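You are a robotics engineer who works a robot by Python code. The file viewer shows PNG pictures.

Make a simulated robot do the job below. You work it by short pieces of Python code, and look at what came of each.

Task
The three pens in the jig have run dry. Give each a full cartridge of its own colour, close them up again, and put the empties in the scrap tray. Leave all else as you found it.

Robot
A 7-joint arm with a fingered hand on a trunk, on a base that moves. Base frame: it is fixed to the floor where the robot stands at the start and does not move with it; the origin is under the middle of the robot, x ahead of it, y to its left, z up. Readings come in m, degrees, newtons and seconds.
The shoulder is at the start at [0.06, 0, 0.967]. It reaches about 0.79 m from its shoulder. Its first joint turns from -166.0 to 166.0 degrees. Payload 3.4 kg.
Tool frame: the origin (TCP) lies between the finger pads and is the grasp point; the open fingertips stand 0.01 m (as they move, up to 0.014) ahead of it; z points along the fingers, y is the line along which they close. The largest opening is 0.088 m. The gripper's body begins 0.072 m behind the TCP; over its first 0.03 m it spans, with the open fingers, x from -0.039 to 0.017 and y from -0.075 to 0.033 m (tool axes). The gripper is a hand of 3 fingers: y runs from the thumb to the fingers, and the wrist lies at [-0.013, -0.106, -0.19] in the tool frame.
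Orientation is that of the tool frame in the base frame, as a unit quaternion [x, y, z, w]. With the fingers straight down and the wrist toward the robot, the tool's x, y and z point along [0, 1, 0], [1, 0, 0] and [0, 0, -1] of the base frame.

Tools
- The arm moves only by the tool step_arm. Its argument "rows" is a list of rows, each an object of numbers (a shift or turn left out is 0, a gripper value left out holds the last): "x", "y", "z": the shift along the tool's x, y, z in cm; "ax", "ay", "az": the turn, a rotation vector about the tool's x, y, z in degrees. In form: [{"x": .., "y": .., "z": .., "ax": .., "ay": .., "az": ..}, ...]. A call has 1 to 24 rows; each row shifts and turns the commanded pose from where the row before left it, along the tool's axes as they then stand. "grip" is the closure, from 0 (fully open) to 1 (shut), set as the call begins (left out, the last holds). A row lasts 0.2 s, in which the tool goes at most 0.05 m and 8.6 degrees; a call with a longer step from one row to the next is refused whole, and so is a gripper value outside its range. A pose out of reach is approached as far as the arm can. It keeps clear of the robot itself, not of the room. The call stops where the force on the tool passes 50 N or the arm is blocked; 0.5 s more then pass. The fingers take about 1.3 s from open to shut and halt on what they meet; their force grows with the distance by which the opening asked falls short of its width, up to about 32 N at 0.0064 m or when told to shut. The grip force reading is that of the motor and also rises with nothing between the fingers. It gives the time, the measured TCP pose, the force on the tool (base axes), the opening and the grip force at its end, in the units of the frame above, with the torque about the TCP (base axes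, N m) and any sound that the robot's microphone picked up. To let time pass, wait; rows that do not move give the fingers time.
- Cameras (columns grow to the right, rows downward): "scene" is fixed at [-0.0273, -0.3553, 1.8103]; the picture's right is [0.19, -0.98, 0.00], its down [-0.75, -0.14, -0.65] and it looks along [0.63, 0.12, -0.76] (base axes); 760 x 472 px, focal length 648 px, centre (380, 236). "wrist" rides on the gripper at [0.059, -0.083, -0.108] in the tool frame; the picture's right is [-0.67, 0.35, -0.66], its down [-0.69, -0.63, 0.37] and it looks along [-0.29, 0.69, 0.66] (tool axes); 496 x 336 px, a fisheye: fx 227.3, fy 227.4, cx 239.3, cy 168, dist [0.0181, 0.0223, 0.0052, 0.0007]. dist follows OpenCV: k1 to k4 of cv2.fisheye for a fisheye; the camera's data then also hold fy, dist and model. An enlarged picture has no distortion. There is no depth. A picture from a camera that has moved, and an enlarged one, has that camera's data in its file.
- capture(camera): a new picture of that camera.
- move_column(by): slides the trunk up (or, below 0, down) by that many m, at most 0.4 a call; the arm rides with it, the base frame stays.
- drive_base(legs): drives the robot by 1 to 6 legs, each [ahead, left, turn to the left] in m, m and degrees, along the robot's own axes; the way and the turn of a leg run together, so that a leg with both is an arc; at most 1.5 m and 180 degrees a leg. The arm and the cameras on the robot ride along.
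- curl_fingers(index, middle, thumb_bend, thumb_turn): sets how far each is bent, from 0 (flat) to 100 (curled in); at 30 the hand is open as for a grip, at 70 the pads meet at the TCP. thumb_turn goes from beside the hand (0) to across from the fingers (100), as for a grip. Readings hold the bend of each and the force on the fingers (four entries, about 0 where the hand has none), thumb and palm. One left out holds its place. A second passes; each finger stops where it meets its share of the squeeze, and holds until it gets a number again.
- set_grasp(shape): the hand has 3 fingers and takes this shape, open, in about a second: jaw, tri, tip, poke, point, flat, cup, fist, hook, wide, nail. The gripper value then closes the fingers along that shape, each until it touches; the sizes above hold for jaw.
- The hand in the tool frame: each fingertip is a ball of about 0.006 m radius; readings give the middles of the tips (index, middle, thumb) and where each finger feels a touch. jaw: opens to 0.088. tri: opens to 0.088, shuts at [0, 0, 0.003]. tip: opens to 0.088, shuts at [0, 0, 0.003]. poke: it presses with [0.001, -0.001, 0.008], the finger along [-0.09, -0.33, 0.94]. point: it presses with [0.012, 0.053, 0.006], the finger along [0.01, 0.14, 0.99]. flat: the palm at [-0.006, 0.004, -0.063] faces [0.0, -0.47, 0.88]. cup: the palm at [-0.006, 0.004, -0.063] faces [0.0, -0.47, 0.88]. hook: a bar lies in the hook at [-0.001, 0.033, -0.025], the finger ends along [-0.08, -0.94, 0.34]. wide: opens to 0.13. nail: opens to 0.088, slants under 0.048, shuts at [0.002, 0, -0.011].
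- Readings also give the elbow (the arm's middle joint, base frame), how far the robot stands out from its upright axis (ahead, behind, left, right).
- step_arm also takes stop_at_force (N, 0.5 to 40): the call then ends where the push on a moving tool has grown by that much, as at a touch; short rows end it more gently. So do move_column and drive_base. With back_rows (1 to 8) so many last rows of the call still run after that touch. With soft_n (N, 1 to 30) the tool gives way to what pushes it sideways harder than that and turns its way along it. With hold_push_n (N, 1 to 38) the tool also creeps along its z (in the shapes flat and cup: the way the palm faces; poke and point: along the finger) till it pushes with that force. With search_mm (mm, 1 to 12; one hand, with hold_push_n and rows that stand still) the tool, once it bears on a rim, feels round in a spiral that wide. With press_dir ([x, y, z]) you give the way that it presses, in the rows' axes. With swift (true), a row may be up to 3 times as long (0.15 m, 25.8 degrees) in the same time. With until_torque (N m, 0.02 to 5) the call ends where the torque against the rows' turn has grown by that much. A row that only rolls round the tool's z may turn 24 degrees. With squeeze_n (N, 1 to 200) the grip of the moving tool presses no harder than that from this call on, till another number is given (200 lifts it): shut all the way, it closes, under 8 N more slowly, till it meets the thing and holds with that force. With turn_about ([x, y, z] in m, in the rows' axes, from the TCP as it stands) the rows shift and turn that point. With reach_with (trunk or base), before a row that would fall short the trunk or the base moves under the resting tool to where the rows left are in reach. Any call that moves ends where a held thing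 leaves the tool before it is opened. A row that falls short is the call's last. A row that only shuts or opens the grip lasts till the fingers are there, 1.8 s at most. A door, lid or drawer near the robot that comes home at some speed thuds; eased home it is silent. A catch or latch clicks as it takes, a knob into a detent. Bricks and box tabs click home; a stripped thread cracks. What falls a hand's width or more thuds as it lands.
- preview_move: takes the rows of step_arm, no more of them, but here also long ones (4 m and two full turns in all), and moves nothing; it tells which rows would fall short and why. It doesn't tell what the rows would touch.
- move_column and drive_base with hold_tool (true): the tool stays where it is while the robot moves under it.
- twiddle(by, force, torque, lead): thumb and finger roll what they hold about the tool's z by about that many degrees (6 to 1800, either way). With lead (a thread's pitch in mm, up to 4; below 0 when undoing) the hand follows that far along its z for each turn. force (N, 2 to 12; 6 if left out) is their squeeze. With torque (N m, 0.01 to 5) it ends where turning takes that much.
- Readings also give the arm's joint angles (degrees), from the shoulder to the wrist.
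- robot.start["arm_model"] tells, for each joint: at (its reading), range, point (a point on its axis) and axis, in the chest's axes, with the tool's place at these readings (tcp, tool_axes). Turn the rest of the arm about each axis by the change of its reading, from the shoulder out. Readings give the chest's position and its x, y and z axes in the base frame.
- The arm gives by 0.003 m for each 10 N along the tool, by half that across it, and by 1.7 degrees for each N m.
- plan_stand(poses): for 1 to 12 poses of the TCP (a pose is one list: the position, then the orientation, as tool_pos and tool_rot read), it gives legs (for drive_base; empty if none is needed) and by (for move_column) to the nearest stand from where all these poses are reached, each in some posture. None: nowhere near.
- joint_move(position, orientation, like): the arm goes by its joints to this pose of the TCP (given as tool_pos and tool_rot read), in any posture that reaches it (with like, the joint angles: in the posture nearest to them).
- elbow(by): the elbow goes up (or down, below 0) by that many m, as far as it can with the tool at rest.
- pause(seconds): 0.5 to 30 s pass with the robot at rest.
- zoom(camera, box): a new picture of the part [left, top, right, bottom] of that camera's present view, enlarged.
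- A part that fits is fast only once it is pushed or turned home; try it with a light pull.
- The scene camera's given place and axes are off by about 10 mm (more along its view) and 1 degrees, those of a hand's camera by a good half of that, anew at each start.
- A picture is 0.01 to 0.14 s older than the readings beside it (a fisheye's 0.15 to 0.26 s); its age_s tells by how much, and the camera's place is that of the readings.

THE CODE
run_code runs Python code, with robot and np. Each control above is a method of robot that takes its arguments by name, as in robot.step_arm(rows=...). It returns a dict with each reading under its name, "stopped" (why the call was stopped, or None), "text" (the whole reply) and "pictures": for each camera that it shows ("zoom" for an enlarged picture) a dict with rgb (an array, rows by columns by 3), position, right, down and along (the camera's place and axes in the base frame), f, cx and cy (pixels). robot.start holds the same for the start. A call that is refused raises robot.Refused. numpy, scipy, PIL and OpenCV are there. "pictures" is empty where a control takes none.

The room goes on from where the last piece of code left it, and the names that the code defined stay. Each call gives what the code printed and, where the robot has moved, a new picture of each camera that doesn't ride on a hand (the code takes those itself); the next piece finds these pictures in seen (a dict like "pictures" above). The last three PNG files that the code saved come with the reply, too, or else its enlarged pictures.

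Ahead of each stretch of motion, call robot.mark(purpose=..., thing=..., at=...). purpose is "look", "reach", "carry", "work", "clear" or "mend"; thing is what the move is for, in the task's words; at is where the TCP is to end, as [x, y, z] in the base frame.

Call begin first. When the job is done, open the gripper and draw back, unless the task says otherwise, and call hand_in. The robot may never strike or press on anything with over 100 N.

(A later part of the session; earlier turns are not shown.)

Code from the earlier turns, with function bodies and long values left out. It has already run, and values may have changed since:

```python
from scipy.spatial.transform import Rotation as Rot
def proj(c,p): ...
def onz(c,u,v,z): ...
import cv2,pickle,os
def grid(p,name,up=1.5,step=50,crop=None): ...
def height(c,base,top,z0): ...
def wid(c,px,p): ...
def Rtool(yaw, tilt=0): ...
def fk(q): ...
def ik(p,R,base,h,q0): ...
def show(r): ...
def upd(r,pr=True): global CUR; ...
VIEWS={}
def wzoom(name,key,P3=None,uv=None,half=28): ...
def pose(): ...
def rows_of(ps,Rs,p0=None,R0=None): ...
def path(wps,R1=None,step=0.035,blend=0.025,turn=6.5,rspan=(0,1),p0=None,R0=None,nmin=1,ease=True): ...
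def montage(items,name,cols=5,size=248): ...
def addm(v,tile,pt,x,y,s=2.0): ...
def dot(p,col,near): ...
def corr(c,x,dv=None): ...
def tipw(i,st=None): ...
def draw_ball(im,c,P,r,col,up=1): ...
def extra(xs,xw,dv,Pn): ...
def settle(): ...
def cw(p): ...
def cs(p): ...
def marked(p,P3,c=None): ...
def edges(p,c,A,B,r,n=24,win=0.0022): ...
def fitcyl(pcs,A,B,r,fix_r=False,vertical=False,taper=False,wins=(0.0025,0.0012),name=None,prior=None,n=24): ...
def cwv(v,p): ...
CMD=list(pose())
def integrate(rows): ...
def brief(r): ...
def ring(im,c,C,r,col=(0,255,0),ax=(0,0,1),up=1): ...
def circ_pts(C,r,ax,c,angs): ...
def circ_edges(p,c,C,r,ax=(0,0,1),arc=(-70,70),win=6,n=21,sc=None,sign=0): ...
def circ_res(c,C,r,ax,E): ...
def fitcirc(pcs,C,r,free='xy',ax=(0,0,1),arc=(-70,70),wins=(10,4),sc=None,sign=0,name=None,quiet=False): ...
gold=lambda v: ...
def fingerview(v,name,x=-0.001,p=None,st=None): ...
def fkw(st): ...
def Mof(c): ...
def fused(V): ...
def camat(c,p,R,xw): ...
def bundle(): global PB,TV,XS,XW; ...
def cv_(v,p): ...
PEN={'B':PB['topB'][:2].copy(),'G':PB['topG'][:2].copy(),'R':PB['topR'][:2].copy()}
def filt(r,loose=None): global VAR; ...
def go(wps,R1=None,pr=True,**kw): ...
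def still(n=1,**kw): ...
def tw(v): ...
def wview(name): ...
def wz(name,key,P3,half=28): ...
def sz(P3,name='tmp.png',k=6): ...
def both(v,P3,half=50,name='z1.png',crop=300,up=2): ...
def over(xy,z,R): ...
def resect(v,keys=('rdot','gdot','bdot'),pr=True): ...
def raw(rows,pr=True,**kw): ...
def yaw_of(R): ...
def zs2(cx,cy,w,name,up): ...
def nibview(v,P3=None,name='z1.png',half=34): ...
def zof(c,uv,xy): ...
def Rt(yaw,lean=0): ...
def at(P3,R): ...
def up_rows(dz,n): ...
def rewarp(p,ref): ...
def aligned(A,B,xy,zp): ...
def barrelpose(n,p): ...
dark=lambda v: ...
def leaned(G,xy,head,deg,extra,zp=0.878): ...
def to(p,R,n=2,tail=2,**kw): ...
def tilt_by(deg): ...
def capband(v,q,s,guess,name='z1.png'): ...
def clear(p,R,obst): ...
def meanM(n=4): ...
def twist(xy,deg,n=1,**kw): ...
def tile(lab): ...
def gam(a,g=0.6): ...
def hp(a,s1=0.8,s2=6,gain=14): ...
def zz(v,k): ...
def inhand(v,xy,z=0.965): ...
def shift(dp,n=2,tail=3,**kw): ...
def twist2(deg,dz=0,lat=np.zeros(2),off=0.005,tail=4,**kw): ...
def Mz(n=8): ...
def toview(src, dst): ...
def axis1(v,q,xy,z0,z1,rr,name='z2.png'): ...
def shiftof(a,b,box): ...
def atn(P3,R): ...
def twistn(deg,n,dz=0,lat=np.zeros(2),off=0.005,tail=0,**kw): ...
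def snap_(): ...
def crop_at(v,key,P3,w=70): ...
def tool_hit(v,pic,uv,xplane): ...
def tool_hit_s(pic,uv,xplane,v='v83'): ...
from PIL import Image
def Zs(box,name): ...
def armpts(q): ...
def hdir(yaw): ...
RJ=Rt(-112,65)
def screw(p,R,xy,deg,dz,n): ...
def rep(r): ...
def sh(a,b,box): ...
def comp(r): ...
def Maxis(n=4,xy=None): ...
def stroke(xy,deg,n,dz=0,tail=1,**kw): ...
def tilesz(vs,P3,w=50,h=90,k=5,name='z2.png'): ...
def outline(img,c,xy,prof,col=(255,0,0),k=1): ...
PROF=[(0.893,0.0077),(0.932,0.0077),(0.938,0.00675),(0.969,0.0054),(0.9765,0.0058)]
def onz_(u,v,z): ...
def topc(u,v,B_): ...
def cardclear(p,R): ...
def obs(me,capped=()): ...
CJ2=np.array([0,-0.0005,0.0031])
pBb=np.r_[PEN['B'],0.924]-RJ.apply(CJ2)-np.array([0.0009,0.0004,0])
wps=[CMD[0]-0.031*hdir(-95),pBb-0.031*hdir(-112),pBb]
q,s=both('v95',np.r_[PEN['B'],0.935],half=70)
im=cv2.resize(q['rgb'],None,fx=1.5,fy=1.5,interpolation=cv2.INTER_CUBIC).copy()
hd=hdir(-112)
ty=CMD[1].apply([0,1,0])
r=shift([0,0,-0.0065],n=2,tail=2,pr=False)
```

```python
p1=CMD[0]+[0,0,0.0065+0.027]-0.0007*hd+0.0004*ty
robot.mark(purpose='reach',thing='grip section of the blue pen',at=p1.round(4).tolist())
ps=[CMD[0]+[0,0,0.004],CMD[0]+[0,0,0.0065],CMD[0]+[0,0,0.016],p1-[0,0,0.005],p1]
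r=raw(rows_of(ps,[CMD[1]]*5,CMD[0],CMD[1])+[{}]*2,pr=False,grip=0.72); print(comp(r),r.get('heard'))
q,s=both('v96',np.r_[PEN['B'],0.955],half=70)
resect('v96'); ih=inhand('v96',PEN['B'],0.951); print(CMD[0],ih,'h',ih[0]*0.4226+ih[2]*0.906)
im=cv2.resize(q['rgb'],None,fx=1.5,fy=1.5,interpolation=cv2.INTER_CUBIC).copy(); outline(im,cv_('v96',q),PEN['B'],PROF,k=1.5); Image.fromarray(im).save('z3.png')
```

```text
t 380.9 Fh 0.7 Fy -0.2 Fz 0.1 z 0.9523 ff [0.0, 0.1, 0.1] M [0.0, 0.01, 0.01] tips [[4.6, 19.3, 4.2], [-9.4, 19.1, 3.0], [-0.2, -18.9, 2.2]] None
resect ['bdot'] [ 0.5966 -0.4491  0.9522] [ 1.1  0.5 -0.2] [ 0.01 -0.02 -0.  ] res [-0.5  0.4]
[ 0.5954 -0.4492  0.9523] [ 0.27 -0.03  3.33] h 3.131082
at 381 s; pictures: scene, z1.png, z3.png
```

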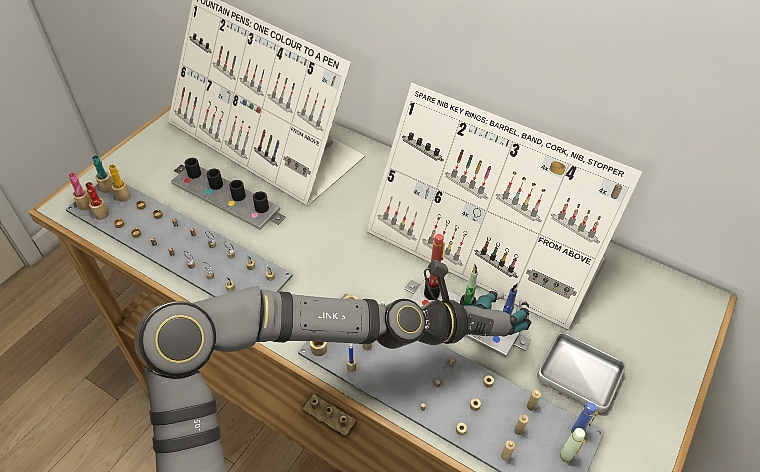

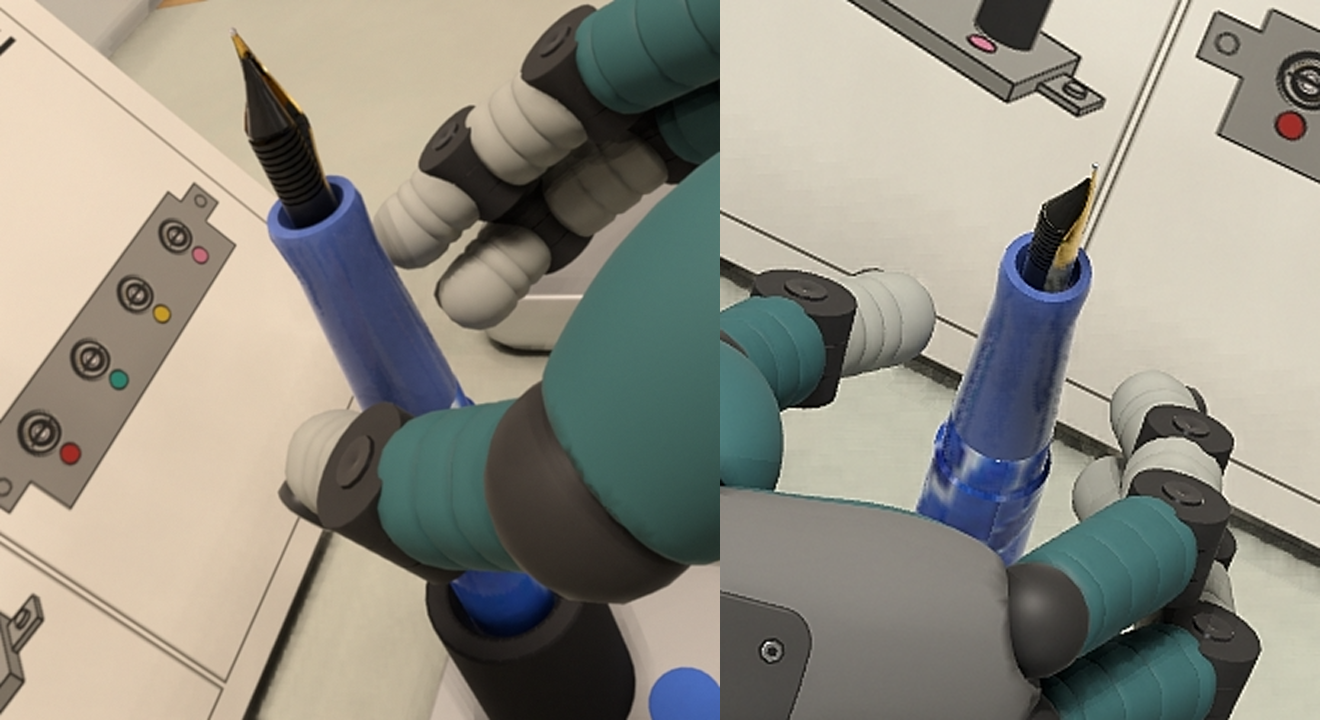

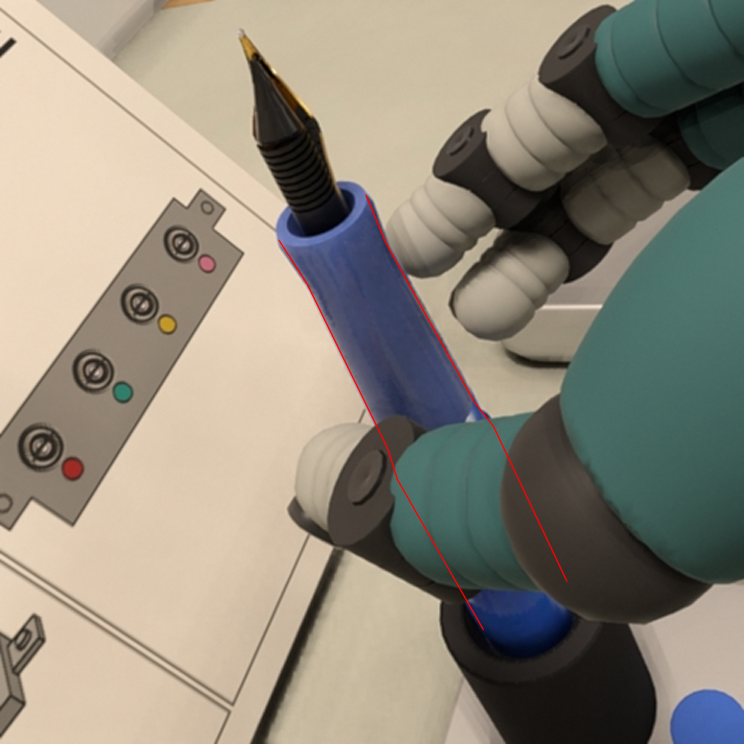

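```python
robot.mark(purpose='work',thing='grip section of the blue pen',at=CMD[0].round(4).tolist())
r=shift(-0.0009*hd+0.0005*ty,n=1,tail=4,pr=False,grip=1.0,squeeze_n=200); print(comp(r),r.get('heard'),r['wrist_force'])
r=raw([{}]*2,pr=False); print(comp(r),r.get('touch'))
q,s=both('v97',np.r_[PEN['B'],0.955],half=70)
resect('v97'); ih=inhand('v97',PEN['B'],0.951); print(CMD[0],ih,'h',ih[0]*0.4226+ih[2]*0.906)
```

```text
t 382.5 Fh -1.4 Fy 0.3 Fz 0.1 z 0.9522 ff [19.7, 11.6, 30.3] M [0.07, -0.01, -0.05] tips [[5.8, 6.0, 4.5], [-5.0, 8.1, 3.0], [-0.8, -9.9, 1.5]] None [-3.0, 0.5, -0.6]
t 383.1 Fh -3.7 Fy -0.1 Fz 0.2 z 0.9523 ff [20.6, 11.9, 31.0] M [0.07, -0.02, -0.07] tips [[5.7, 6.8, 3.9], [-5.0, 8.1, 3.0], [-0.8, -9.9, 1.5]] [[0.0051, 0.0048, 0.0039], [-0.0018, 0.0048, 0.0071], [0.0001, -0.0073, 0.0031]]
resect ['bdot'] [ 0.5941 -0.4496  0.9527] [ 0.3 -0.2  0.1] [-0.   -0.01  0.  ] res [-0.2 -0.1]
[ 0.5943 -0.4494  0.9523] [ 0.66 -1.44  5.48] h 5.243796000000001
at 383 s; pictures: scene, z1.png
```

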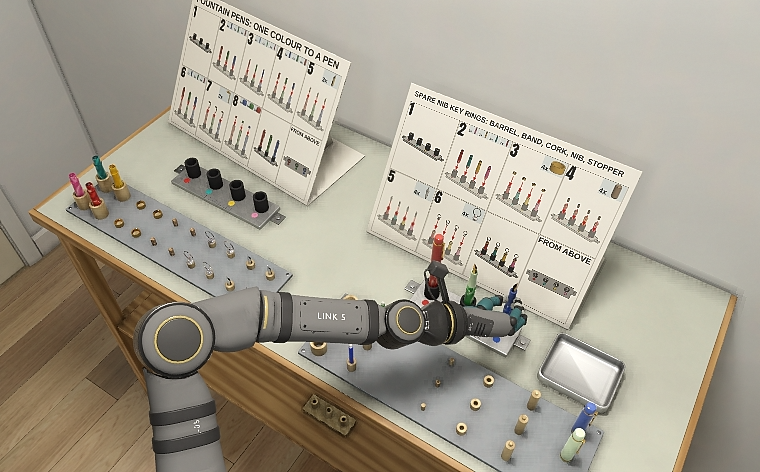

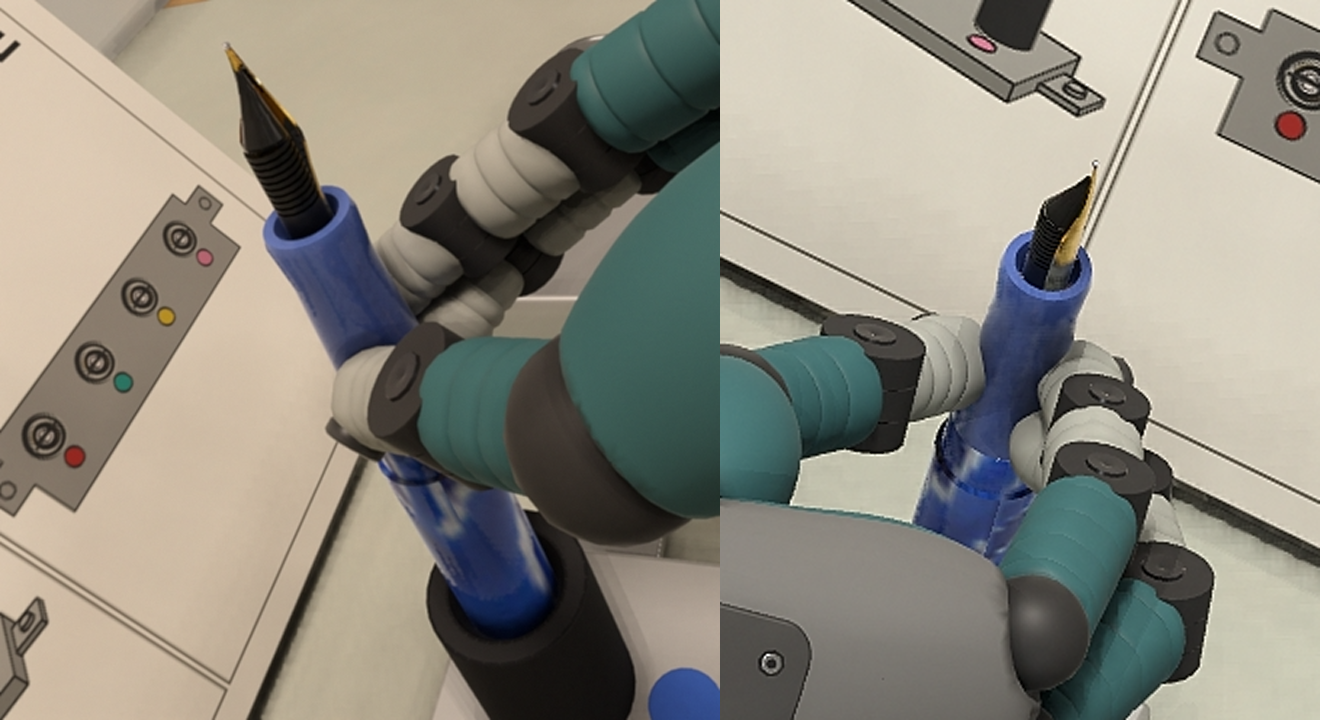

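```python
p_=CMD[0]+0.0022*hd
ps,Rs=screw(p_,CMD[1],PEN['B'],30,0,4)
robot.mark(purpose='work',thing='grip section of the blue pen',at=ps[-1].round(4).tolist())
r=raw(rows_of([p_]+ps,[CMD[1]]+Rs,CMD[0],CMD[1]),pr=False); hd=hdir(-82); ty=CMD[1].apply([0,1,0]); print(comp(r),r.get('heard'),yaw_of(pose()[1]))
r=raw([{}]*2,pr=False,grip=0.72); print(comp(r),r.get('heard'))
q,s=both('v98',np.r_[PEN['B'],0.955],half=70)
resect('v98'); ih=inhand('v98',PEN['B'],0.951); print(CMD[0],ih,'h',ih[0]*0.4226+ih[2]*0.906)
tilesz(['v95','v96','v97','v98'],np.r_[PEN['B'],0.965],w=45,h=95,k=7)
```

```text
t 384.8 Fh -9.3 Fy -3.1 Fz 0.6 z 0.9529 ff [20.9, 7.7, 28.9] M [-0.01, 0.04, 0.0] tips [[5.7, 7.5, 3.8], [-10.0, 5.8, 1.7], [0.5, -9.2, 1.8]] None -82.26960939404564
t 387.3 Fh -4.2 Fy 4.9 Fz 0.3 z 0.9518 ff [0.1, 0.0, 0.0] M [0.02, 0.02, 0.0] tips [[4.3, 18.0, 3.2], [-10.1, 17.4, 2.7], [1.0, -21.6, 2.5]] None
resect ['bdot'] [ 0.5951 -0.4521  0.9519] [-0.3  0.5 -0.3] [ 0.01  0.   -0.  ] res [0.  0.3]
[ 0.5968 -0.4517  0.9523] [ 1.14 -1.28  4.56] h 4.613124
at 387 s; pictures: scene, z1.png, z2.png
```

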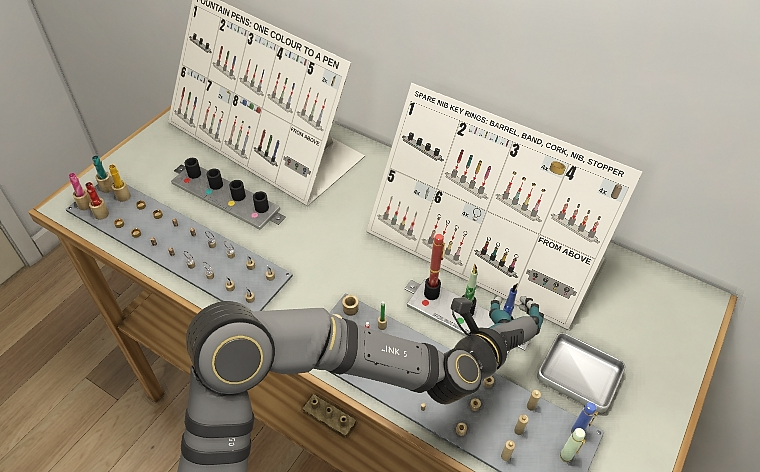

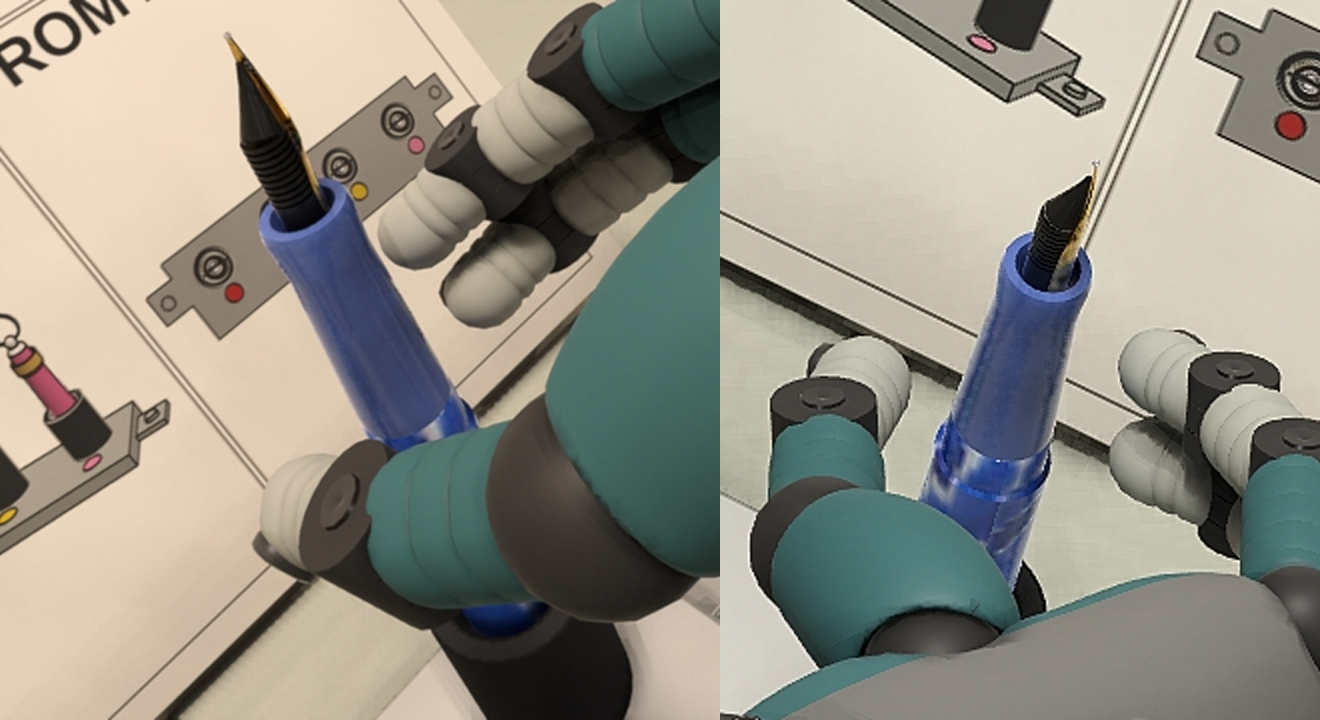

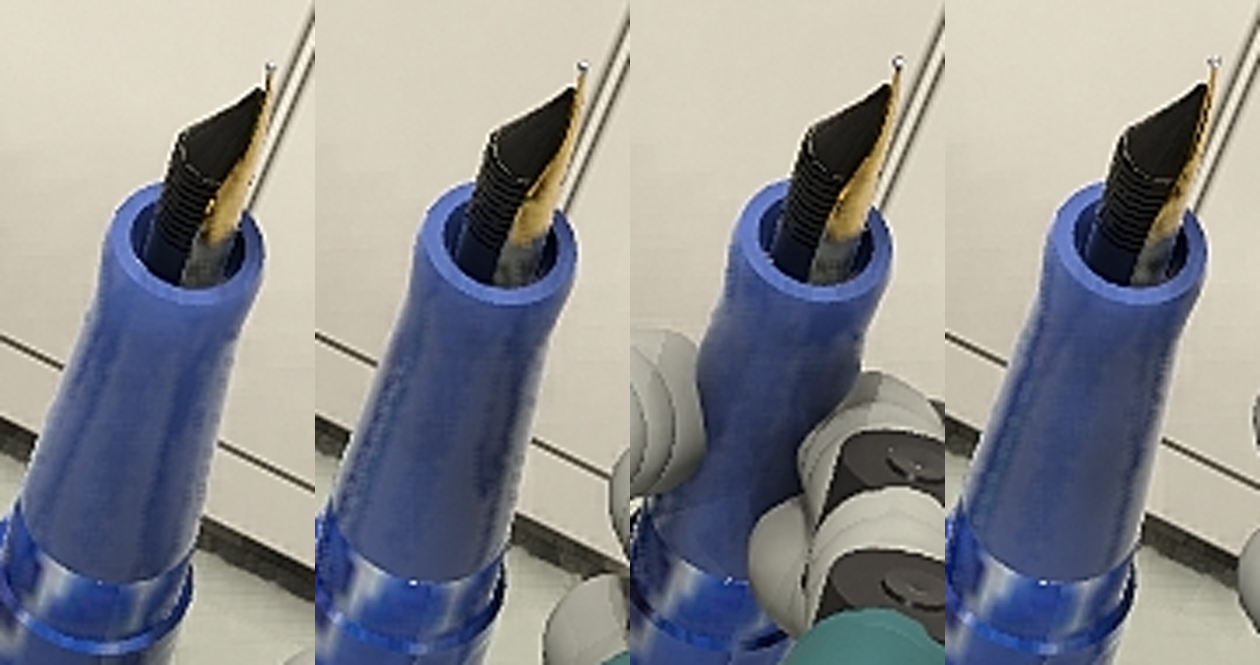

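```python
CS=np.array([0.0006,-0.0007,0.003]); ZS_=0.966; LN=10
def secpose(xy,yaw,z=ZS_): R=Rt(yaw,LN); return np.r_[xy,z]-R.apply(CS),R
pT,RT=secpose(PEN['B'],-116)
robot.mark(purpose='reach',thing='grip section of the blue pen',at=pT.round(4).tolist())
wps=[CMD[0]-0.026*hdir(-82)+[0,0,0.003],pT-0.040*hdir(-112)]
rows=path(wps,RT,p0=CMD[0],R0=CMD[1],rspan=(0.2,1),turn=6.5,blend=0.012)
p,R=CMD[0].copy(),CMD[1]
for w in rows:
    p=p+R.apply([w.get(k,0)/100 for k in 'xyz']); R=R*Rot.from_rotvec([w.get(k,0) for k in('ax','ay','az')],degrees=True)
    print(np.round(p,3),[np.round(R.inv().apply(np.r_[PEN['B'],z]-p)*1000).tolist() for z in (0.95,1.0)],{k:v for k,v in clear(p,R,obs('B',('R',))).items() if v<30})
r=go(wps,RT,rspan=(0.2,1),turn=6.5,blend=0.012)
r=upd(robot.set_grasp(shape='tip'),False); brief(r)
q,s=both('v99',np.r_[PEN['B'],0.966],half=60)
resect('v99'); print(CMD[0],TV['v99'][0]-CMD[0])
```

```text
[ 0.595 -0.452  0.953] [[-0.0, -1.0, 6.0], [45.0, -1.0, -16.0]] {}
[ 0.591 -0.453  0.953] [[1.0, -1.0, 9.0], [46.0, -1.0, -12.0]] {}
[ 0.587 -0.453  0.953] [[2.0, -1.0, 13.0], [48.0, -1.0, -8.0]] {}
[ 0.584 -0.454  0.954] [[5.0, -2.0, 16.0], [48.0, -3.0, -9.0]] {}
[ 0.58  -0.454  0.954] [[8.0, -3.0, 19.0], [49.0, -5.0, -10.0]] {}
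[ 0.576 -0.454  0.955] [[11.0, -4.0, 21.0], [49.0, -7.0, -11.0]] {}
[ 0.573 -0.453  0.957] [[14.0, -4.0, 23.0], [49.0, -8.0, -12.0]] {}
[ 0.57  -0.451  0.958] [[17.0, -4.0, 25.0], [49.0, -8.0, -14.0]] {}
[ 0.568 -0.448  0.96 ] [[21.0, -4.0, 26.0], [48.0, -7.0, -16.0]] {}
[ 0.566 -0.445  0.962] [[24.0, -3.0, 27.0], [47.0, -6.0, -17.0]] {}
[ 0.565 -0.442  0.964] [[27.0, -3.0, 27.0], [47.0, -5.0, -19.0]] {}
[ 0.563 -0.44   0.966] [[31.0, -3.0, 27.0], [46.0, -5.0, -21.0]] {}
[ 0.562 -0.437  0.968] [[35.0, -3.0, 26.0], [46.0, -4.0, -23.0]] {}
[ 0.561 -0.435  0.969] [[37.0, -3.0, 26.0], [46.0, -3.0, -24.0]] {}
{'clock': 391.5, 'tool_pos': [0.5608, -0.4356, 0.9697], 'wrist_force': [0.0, -0.2, -0.1], 'finger_gap': 0.0239, 'finger forces': [0.0, 0.0, 0.0, 0.0, 0.0, 0.0], 'fingertips': [[0.0043, 0.018, 0.0032], [-0.0101, 0.0174, 0.0027], [0.0002, -0.0189, 0.0034]], 'joint angles': [23.0, 30.4, -3.2, 69.4, -37.0, 74.5, 102.2]}
  rows 14 est [ 0.5611 -0.4354  0.969 ] reading-cmd [-0.3 -0.2  0.8] [-0.    0.1  -0.23]
{'clock': 392.4, 'tool_pos': [0.5609, -0.4359, 0.9699], 'wrist_force': [-0.2, -0.2, 0.6], 'finger_gap': 0.0797, 'finger forces': [0.1, 0.0, 0.0, 0.1, 0.0, 0.0], 'fingertips': [[-0.0004, 0.0469, 0.0031], [-0.0076, -0.0025, -0.0361], [-0.0008, -0.0493, 0.0014]], 'joint angles': [23.1, 30.4, -3.2, 69.4, -37.0, 74.4, 102.2]}
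resect ['gdot', 'bdot'] [ 0.5609 -0.435   0.9694] [ 0.3  0.9 -0. ] [ 0.02 -0.01 -0.  ] res [-0.3  0.3  0.2  0.1]
[ 0.5611 -0.4354  0.969 ] [-0.0001  0.0004  0.0003]
at 394 s; pictures: scene, z1.png
```

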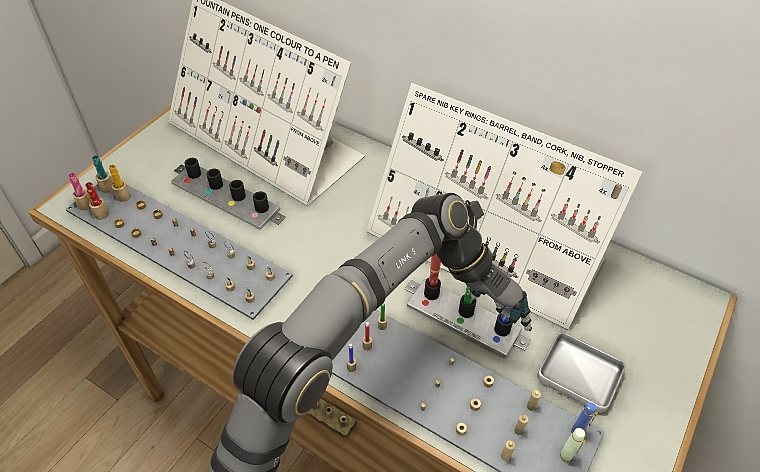

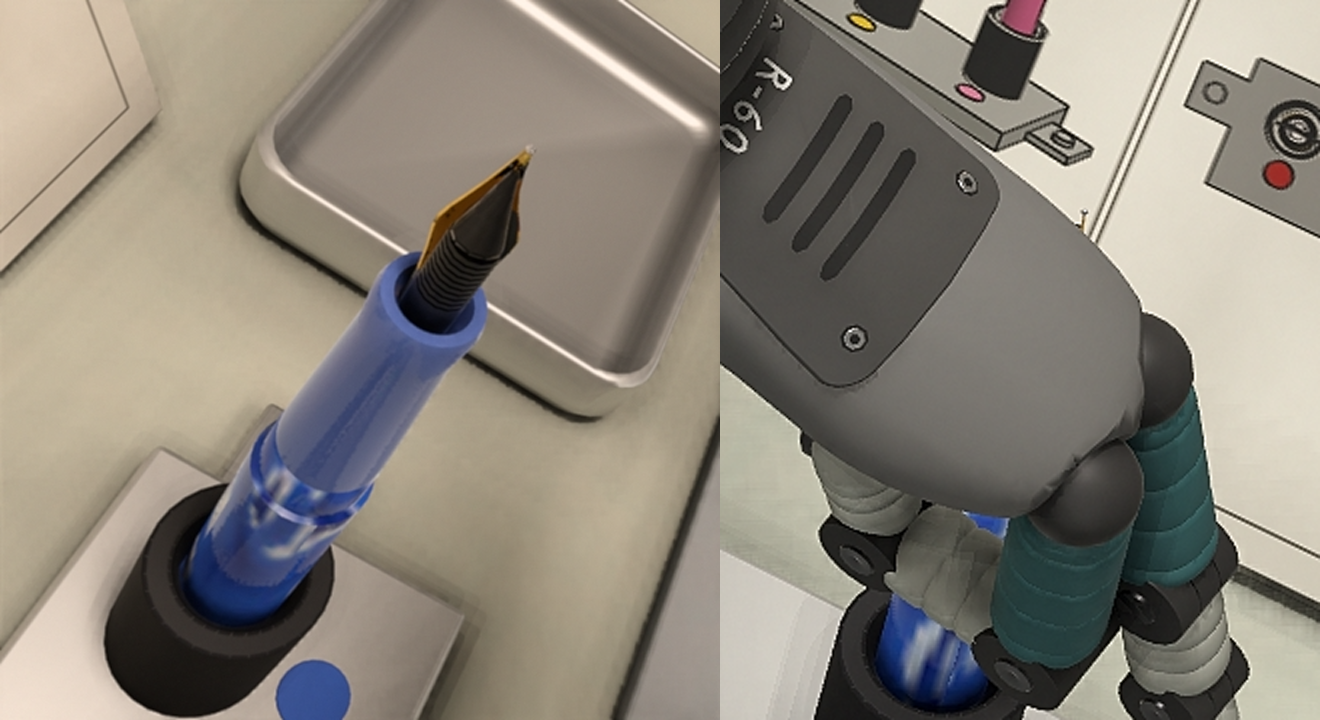

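```python
r=go([pT],RT,step=0.012,head=1,tail=2,grip=0.72)
q,s=both('v100',np.r_[PEN['B'],0.966],half=50)
resect('v100'); print(CMD[0],TV['v100'][0]-CMD[0],inhand('v100',PEN['B'],ZS_))
im=cv2.resize(q['rgb'],None,fx=1.5,fy=1.5,interpolation=cv2.INTER_CUBIC).copy(); outline(im,cv_('v100',q),PEN['B'],PROF,k=1.5); Image.fromarray(im).save('z3.png')
ps,Rs=screw(CMD[0],CMD[1],PEN['B'],124,0.002,16); print(robot.preview_move(rows=rows_of(ps,Rs,CMD[0],CMD[1]))['text'])
```

```text
{'clock': 398.8, 'tool_pos': [0.5994, -0.4503, 0.9703], 'wrist_force': [-0.3, -0.4, -1.1], 'mean force': [-0.45, -0.01, 0.42], 'finger_gap': 0.0231, 'finger forces': [0.0, 0.1, 0.1, 0.1, 0.1, 0.0], 'fingertips': [[0.0005, 0.018, 0.0037], [-0.0068, -0.0031, -0.0395], [0.0002, -0.0192, 0.0029]], 'joint angles': [23.5, 42.8, -3.1, 49.7, -35.5, 80.4, 97.8]}
  rows 8 est [ 0.5985 -0.4503  0.9691] reading-cmd [1.2 0.1 1.4] [-0.    0.1  -0.23]
resect ['bdot'] [ 0.5991 -0.4507  0.9694] [ 0.1  0.  -0.1] [ 0. -0. -0.] res [-0.1  0. ]
[ 0.5985 -0.4503  0.9691] [ 0.0006 -0.0003  0.0003] [-0.41 -0.6   3.4 ]
every row is in reach
fingertips at the last pose, as now bent (base frame): [[0.618, -0.447, 0.967], [0.599, -0.465, 1.008], [0.581, -0.453, 0.968]]
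at 399 s; pictures: scene, z1.png, z3.png
```

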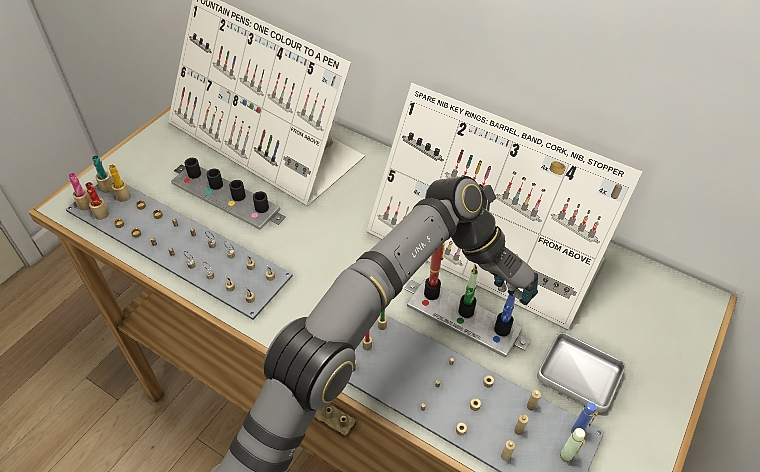

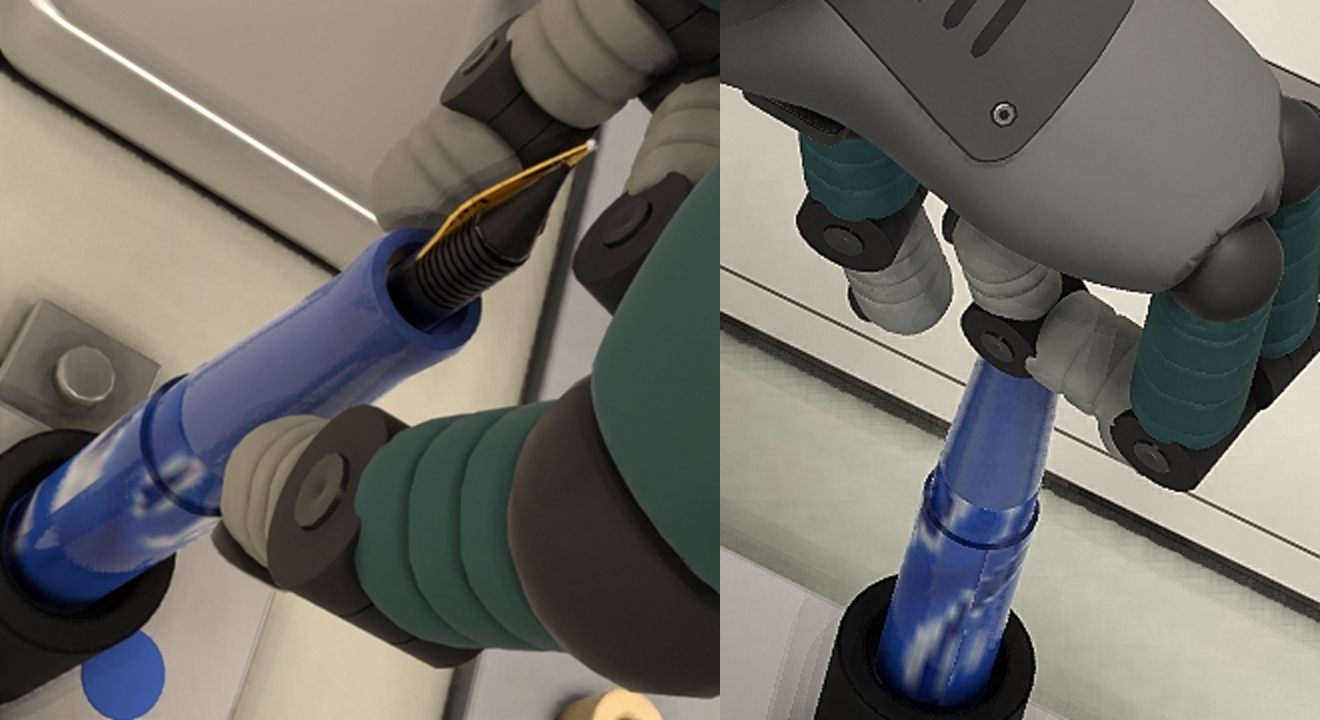

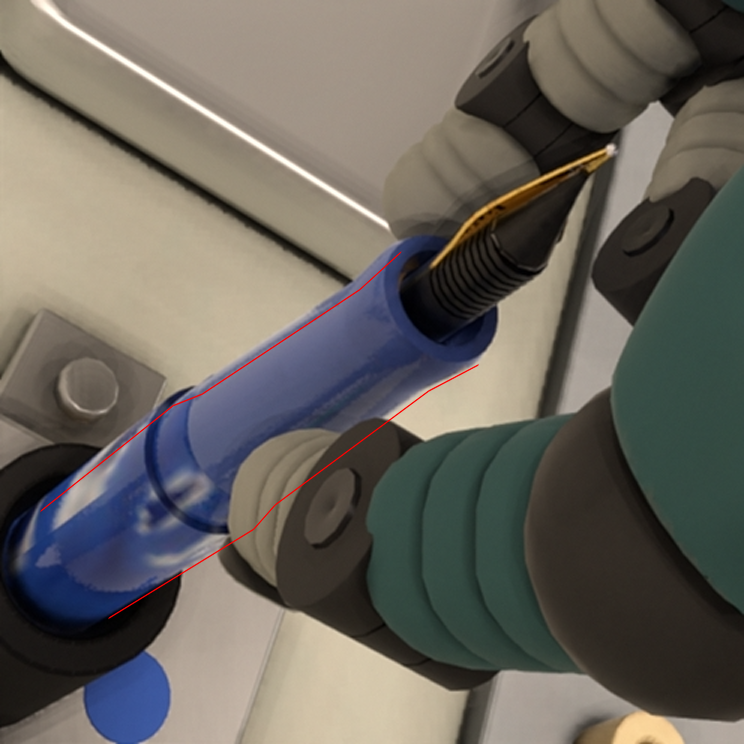

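```python
def compt(r):
    F=np.array(r.get('mean force') or r['wrist_force']); R=Rot.from_quat(r['tool_rot']); y=yaw_of(R)
    return 't %.1f yaw %.0f Fh %.1f Fy %.1f Fz %.1f'%(r['clock'],y,F@hdir(y),F@hdir(y-90),F[2])+' p %s'%np.round(r['tool_pos'],4).tolist()+' ff '+str([r['finger forces'][i] for i in (0,1,4)])+' Mz '+str(r['moment'][2])+' tips '+str(np.round(np.array(r['fingertips'])[[0,2]]*1000,1).tolist())+' '+str(r.get('heard') or '')+' '+str(r['stopped'] or '')
def strokeE(xy,deg,dz=0,tail=0,rate=7.5,head=0,**kw):
    n=int(np.ceil(abs(deg)/rate+1)); w=np.ones(n); w[0]=0.55; w[-1]=0.45; xs=np.cumsum(w)/w.sum(); Pv=np.r_[xy,0]; ps,Rs=[],[]
    for x in xs:
        dR=Rot.from_euler('z',deg*x,degrees=True); ps.append(Pv+dR.apply(CMD[0]-Pv)+[0,0,dz*x]); Rs.append(dR*CMD[1])
    r=raw([{}]*head+rows_of(ps,Rs,CMD[0],CMD[1])+[{}]*tail,pr=False,**kw); print(compt(r)); return r
AXB=(CMD[0]+CMD[1].apply([0.0004,-0.0005,0.003]))[:2]; print(AXB,PEN['B'])
robot.mark(purpose='work',thing='grip section of the blue pen',at=CMD[0].round(4).tolist())
r=raw([{}]*3,pr=False,grip=1.0,squeeze_n=8); print(compt(r))
r=strokeE(AXB,60,dz=0.001,tail=1)
q,s=both('v101',np.r_[PEN['B'],0.966],half=50)
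```

```text
[ 0.5995 -0.4503] [ 0.5995 -0.4502]
t 400.6 yaw -116 Fh 0.2 Fy 0.5 Fz 0.2 p [0.5994, -0.4506, 0.9704] ff [3.8, 0.1, 3.0] Mz -0.02 tips [[0.4, 8.9, 4.7], [-0.4, -11.2, 2.0]]  
t 403.0 yaw -56 Fh 1.8 Fy -0.3 Fz 0.2 p [0.6006, -0.4513, 0.9694] ff [6.6, 0.1, 8.1] Mz -0.06 tips [[1.4, 8.1, 2.9], [3.4, -9.6, 2.0]]
at 403 s; pictures: scene, z1.png
```

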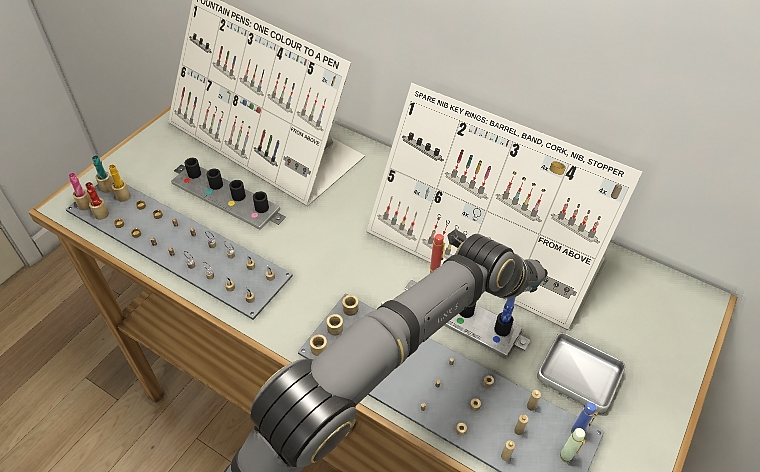

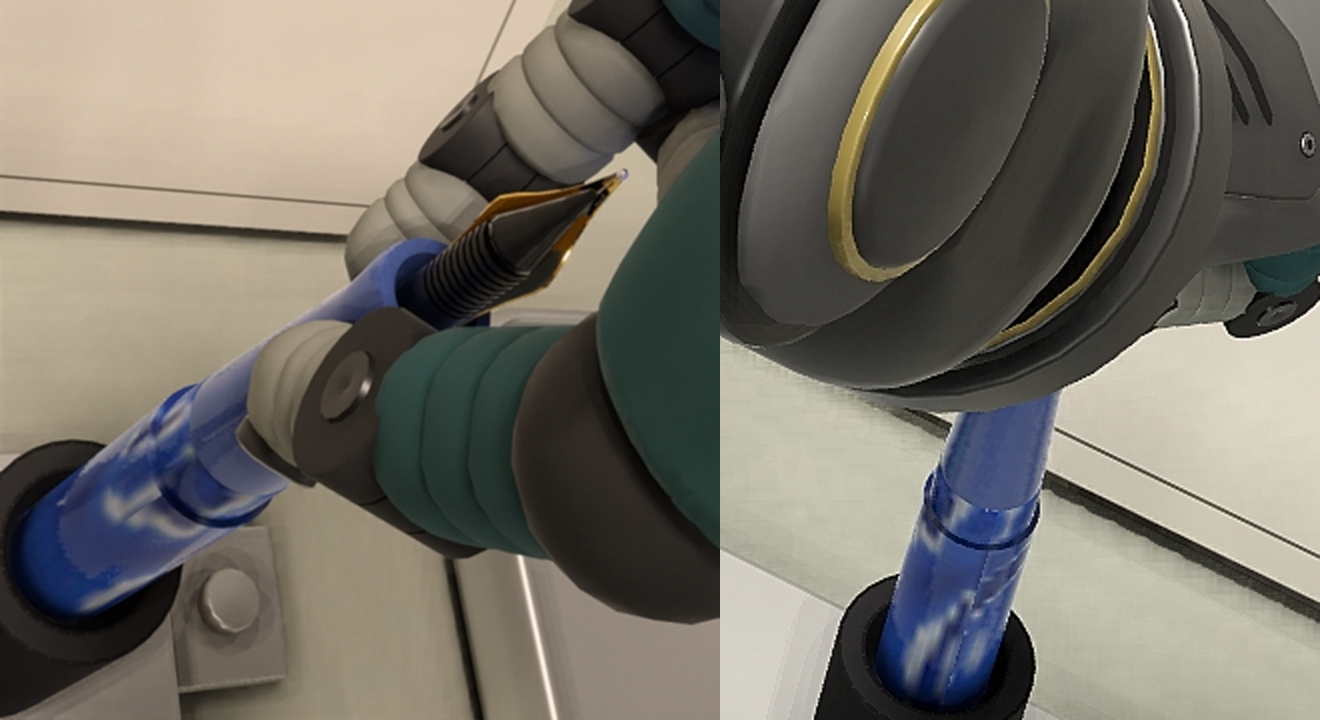

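```python
r=strokeE(AXB,62,dz=0.001,tail=1,head=1,grip=1.0,squeeze_n=12)
q,s=both('v102',np.r_[PEN['B'],0.966],half=50)
def nibtiles(vs,xy,name='z2.png'):
    out=[]
    for v in vs:
        q_=VIEWS[v]['zooms']['a']; u,vv=proj(cv_(v,q_),np.r_[xy,0.985]); M=np.float32([[2.2,0,250-2.2*u],[0,2.2,250-2.2*vv]])
        out.append(cv2.warpAffine(q_['rgb'],M,(500,500),flags=cv2.INTER_CUBIC))
    Image.fromarray(np.hstack(out)).save(name)
nibtiles(['v100','v101','v102'],PEN['B'])
```

```text
t 405.5 yaw 6 Fh 10.0 Fy 2.2 Fz -0.4 p [0.6015, -0.4485, 0.9701] ff [8.1, 0.0, 9.7] Mz -0.05 tips [[4.0, 3.3, 3.2], [7.7, -2.8, 0.9]]
at 406 s; pictures: scene, z1.png, z2.png
```

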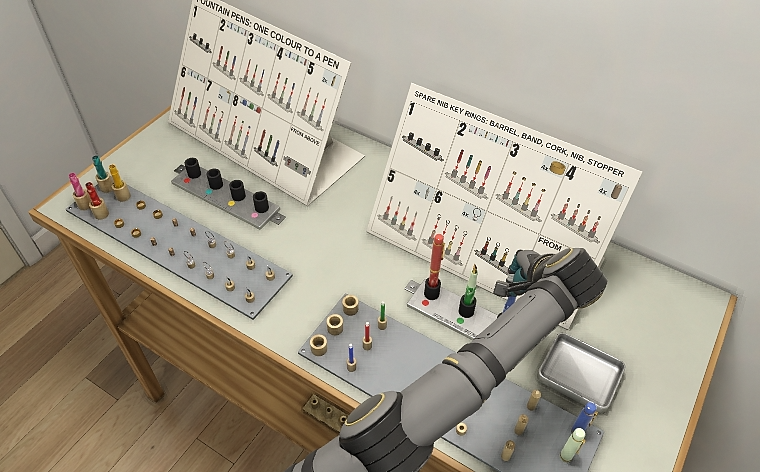

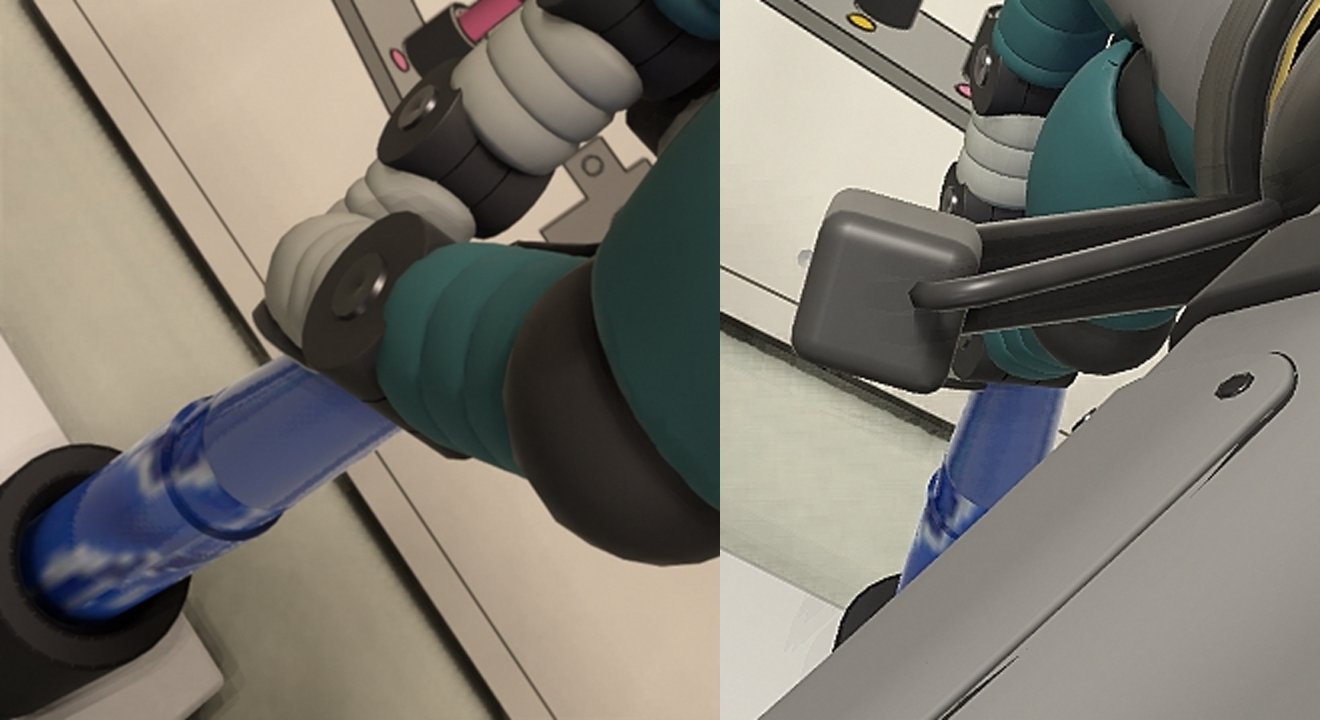

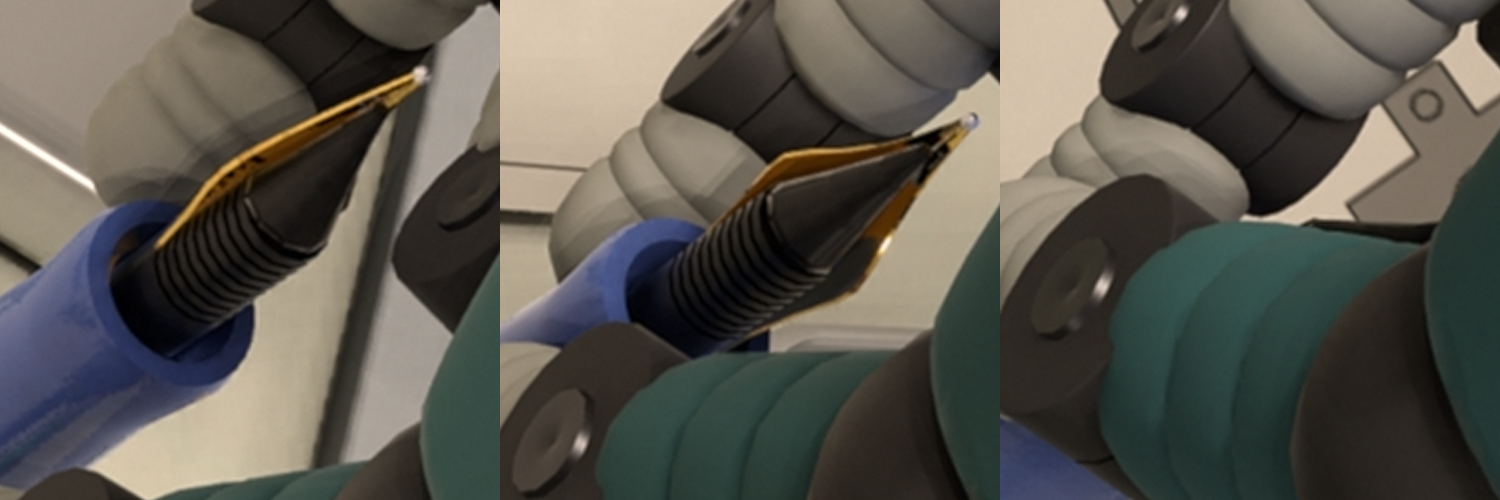

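```python
r=raw([{}]*2,pr=False,grip=0.72); print(compt(r),r['wrist_force'])
q,s=both('v103',np.r_[PEN['B'],0.966],half=50)
resect('v103'); print(CMD[0],TV['v103'][0]-CMD[0],inhand('v103',PEN['B'],ZS_))
im=cv2.resize(q['rgb'],None,fx=1.5,fy=1.5,interpolation=cv2.INTER_CUBIC).copy(); outline(im,cv_('v103',q),PEN['B'],PROF,k=1.5); Image.fromarray(im).save('z3.png')
nibtiles(['v100','v101','v103'],PEN['B'])
```

```text
t 408.3 yaw 6 Fh 1.7 Fy -0.2 Fz -0.1 p [0.6015, -0.4479, 0.9709] ff [0.1, 0.1, 0.0] Mz -0.01 tips [[0.5, 17.5, 4.4], [-0.3, -19.3, 3.4]]   [0.1, 0.0, -0.4]
resect ['rdot', 'gdot', 'bdot'] [ 0.6019 -0.4478  0.9704] [ 1.1  2.  -0.7] [ 0.02 -0.02 -0.01] res [ 0.4  1.2 -0.3 -0.3 -0.9 -1.7]
[ 0.6001 -0.4511  0.9711] [ 0.0018  0.0034 -0.0008] [-2.92 -2.59  3.94]
at 408 s; pictures: scene, z1.png, z3.png, z2.png
```

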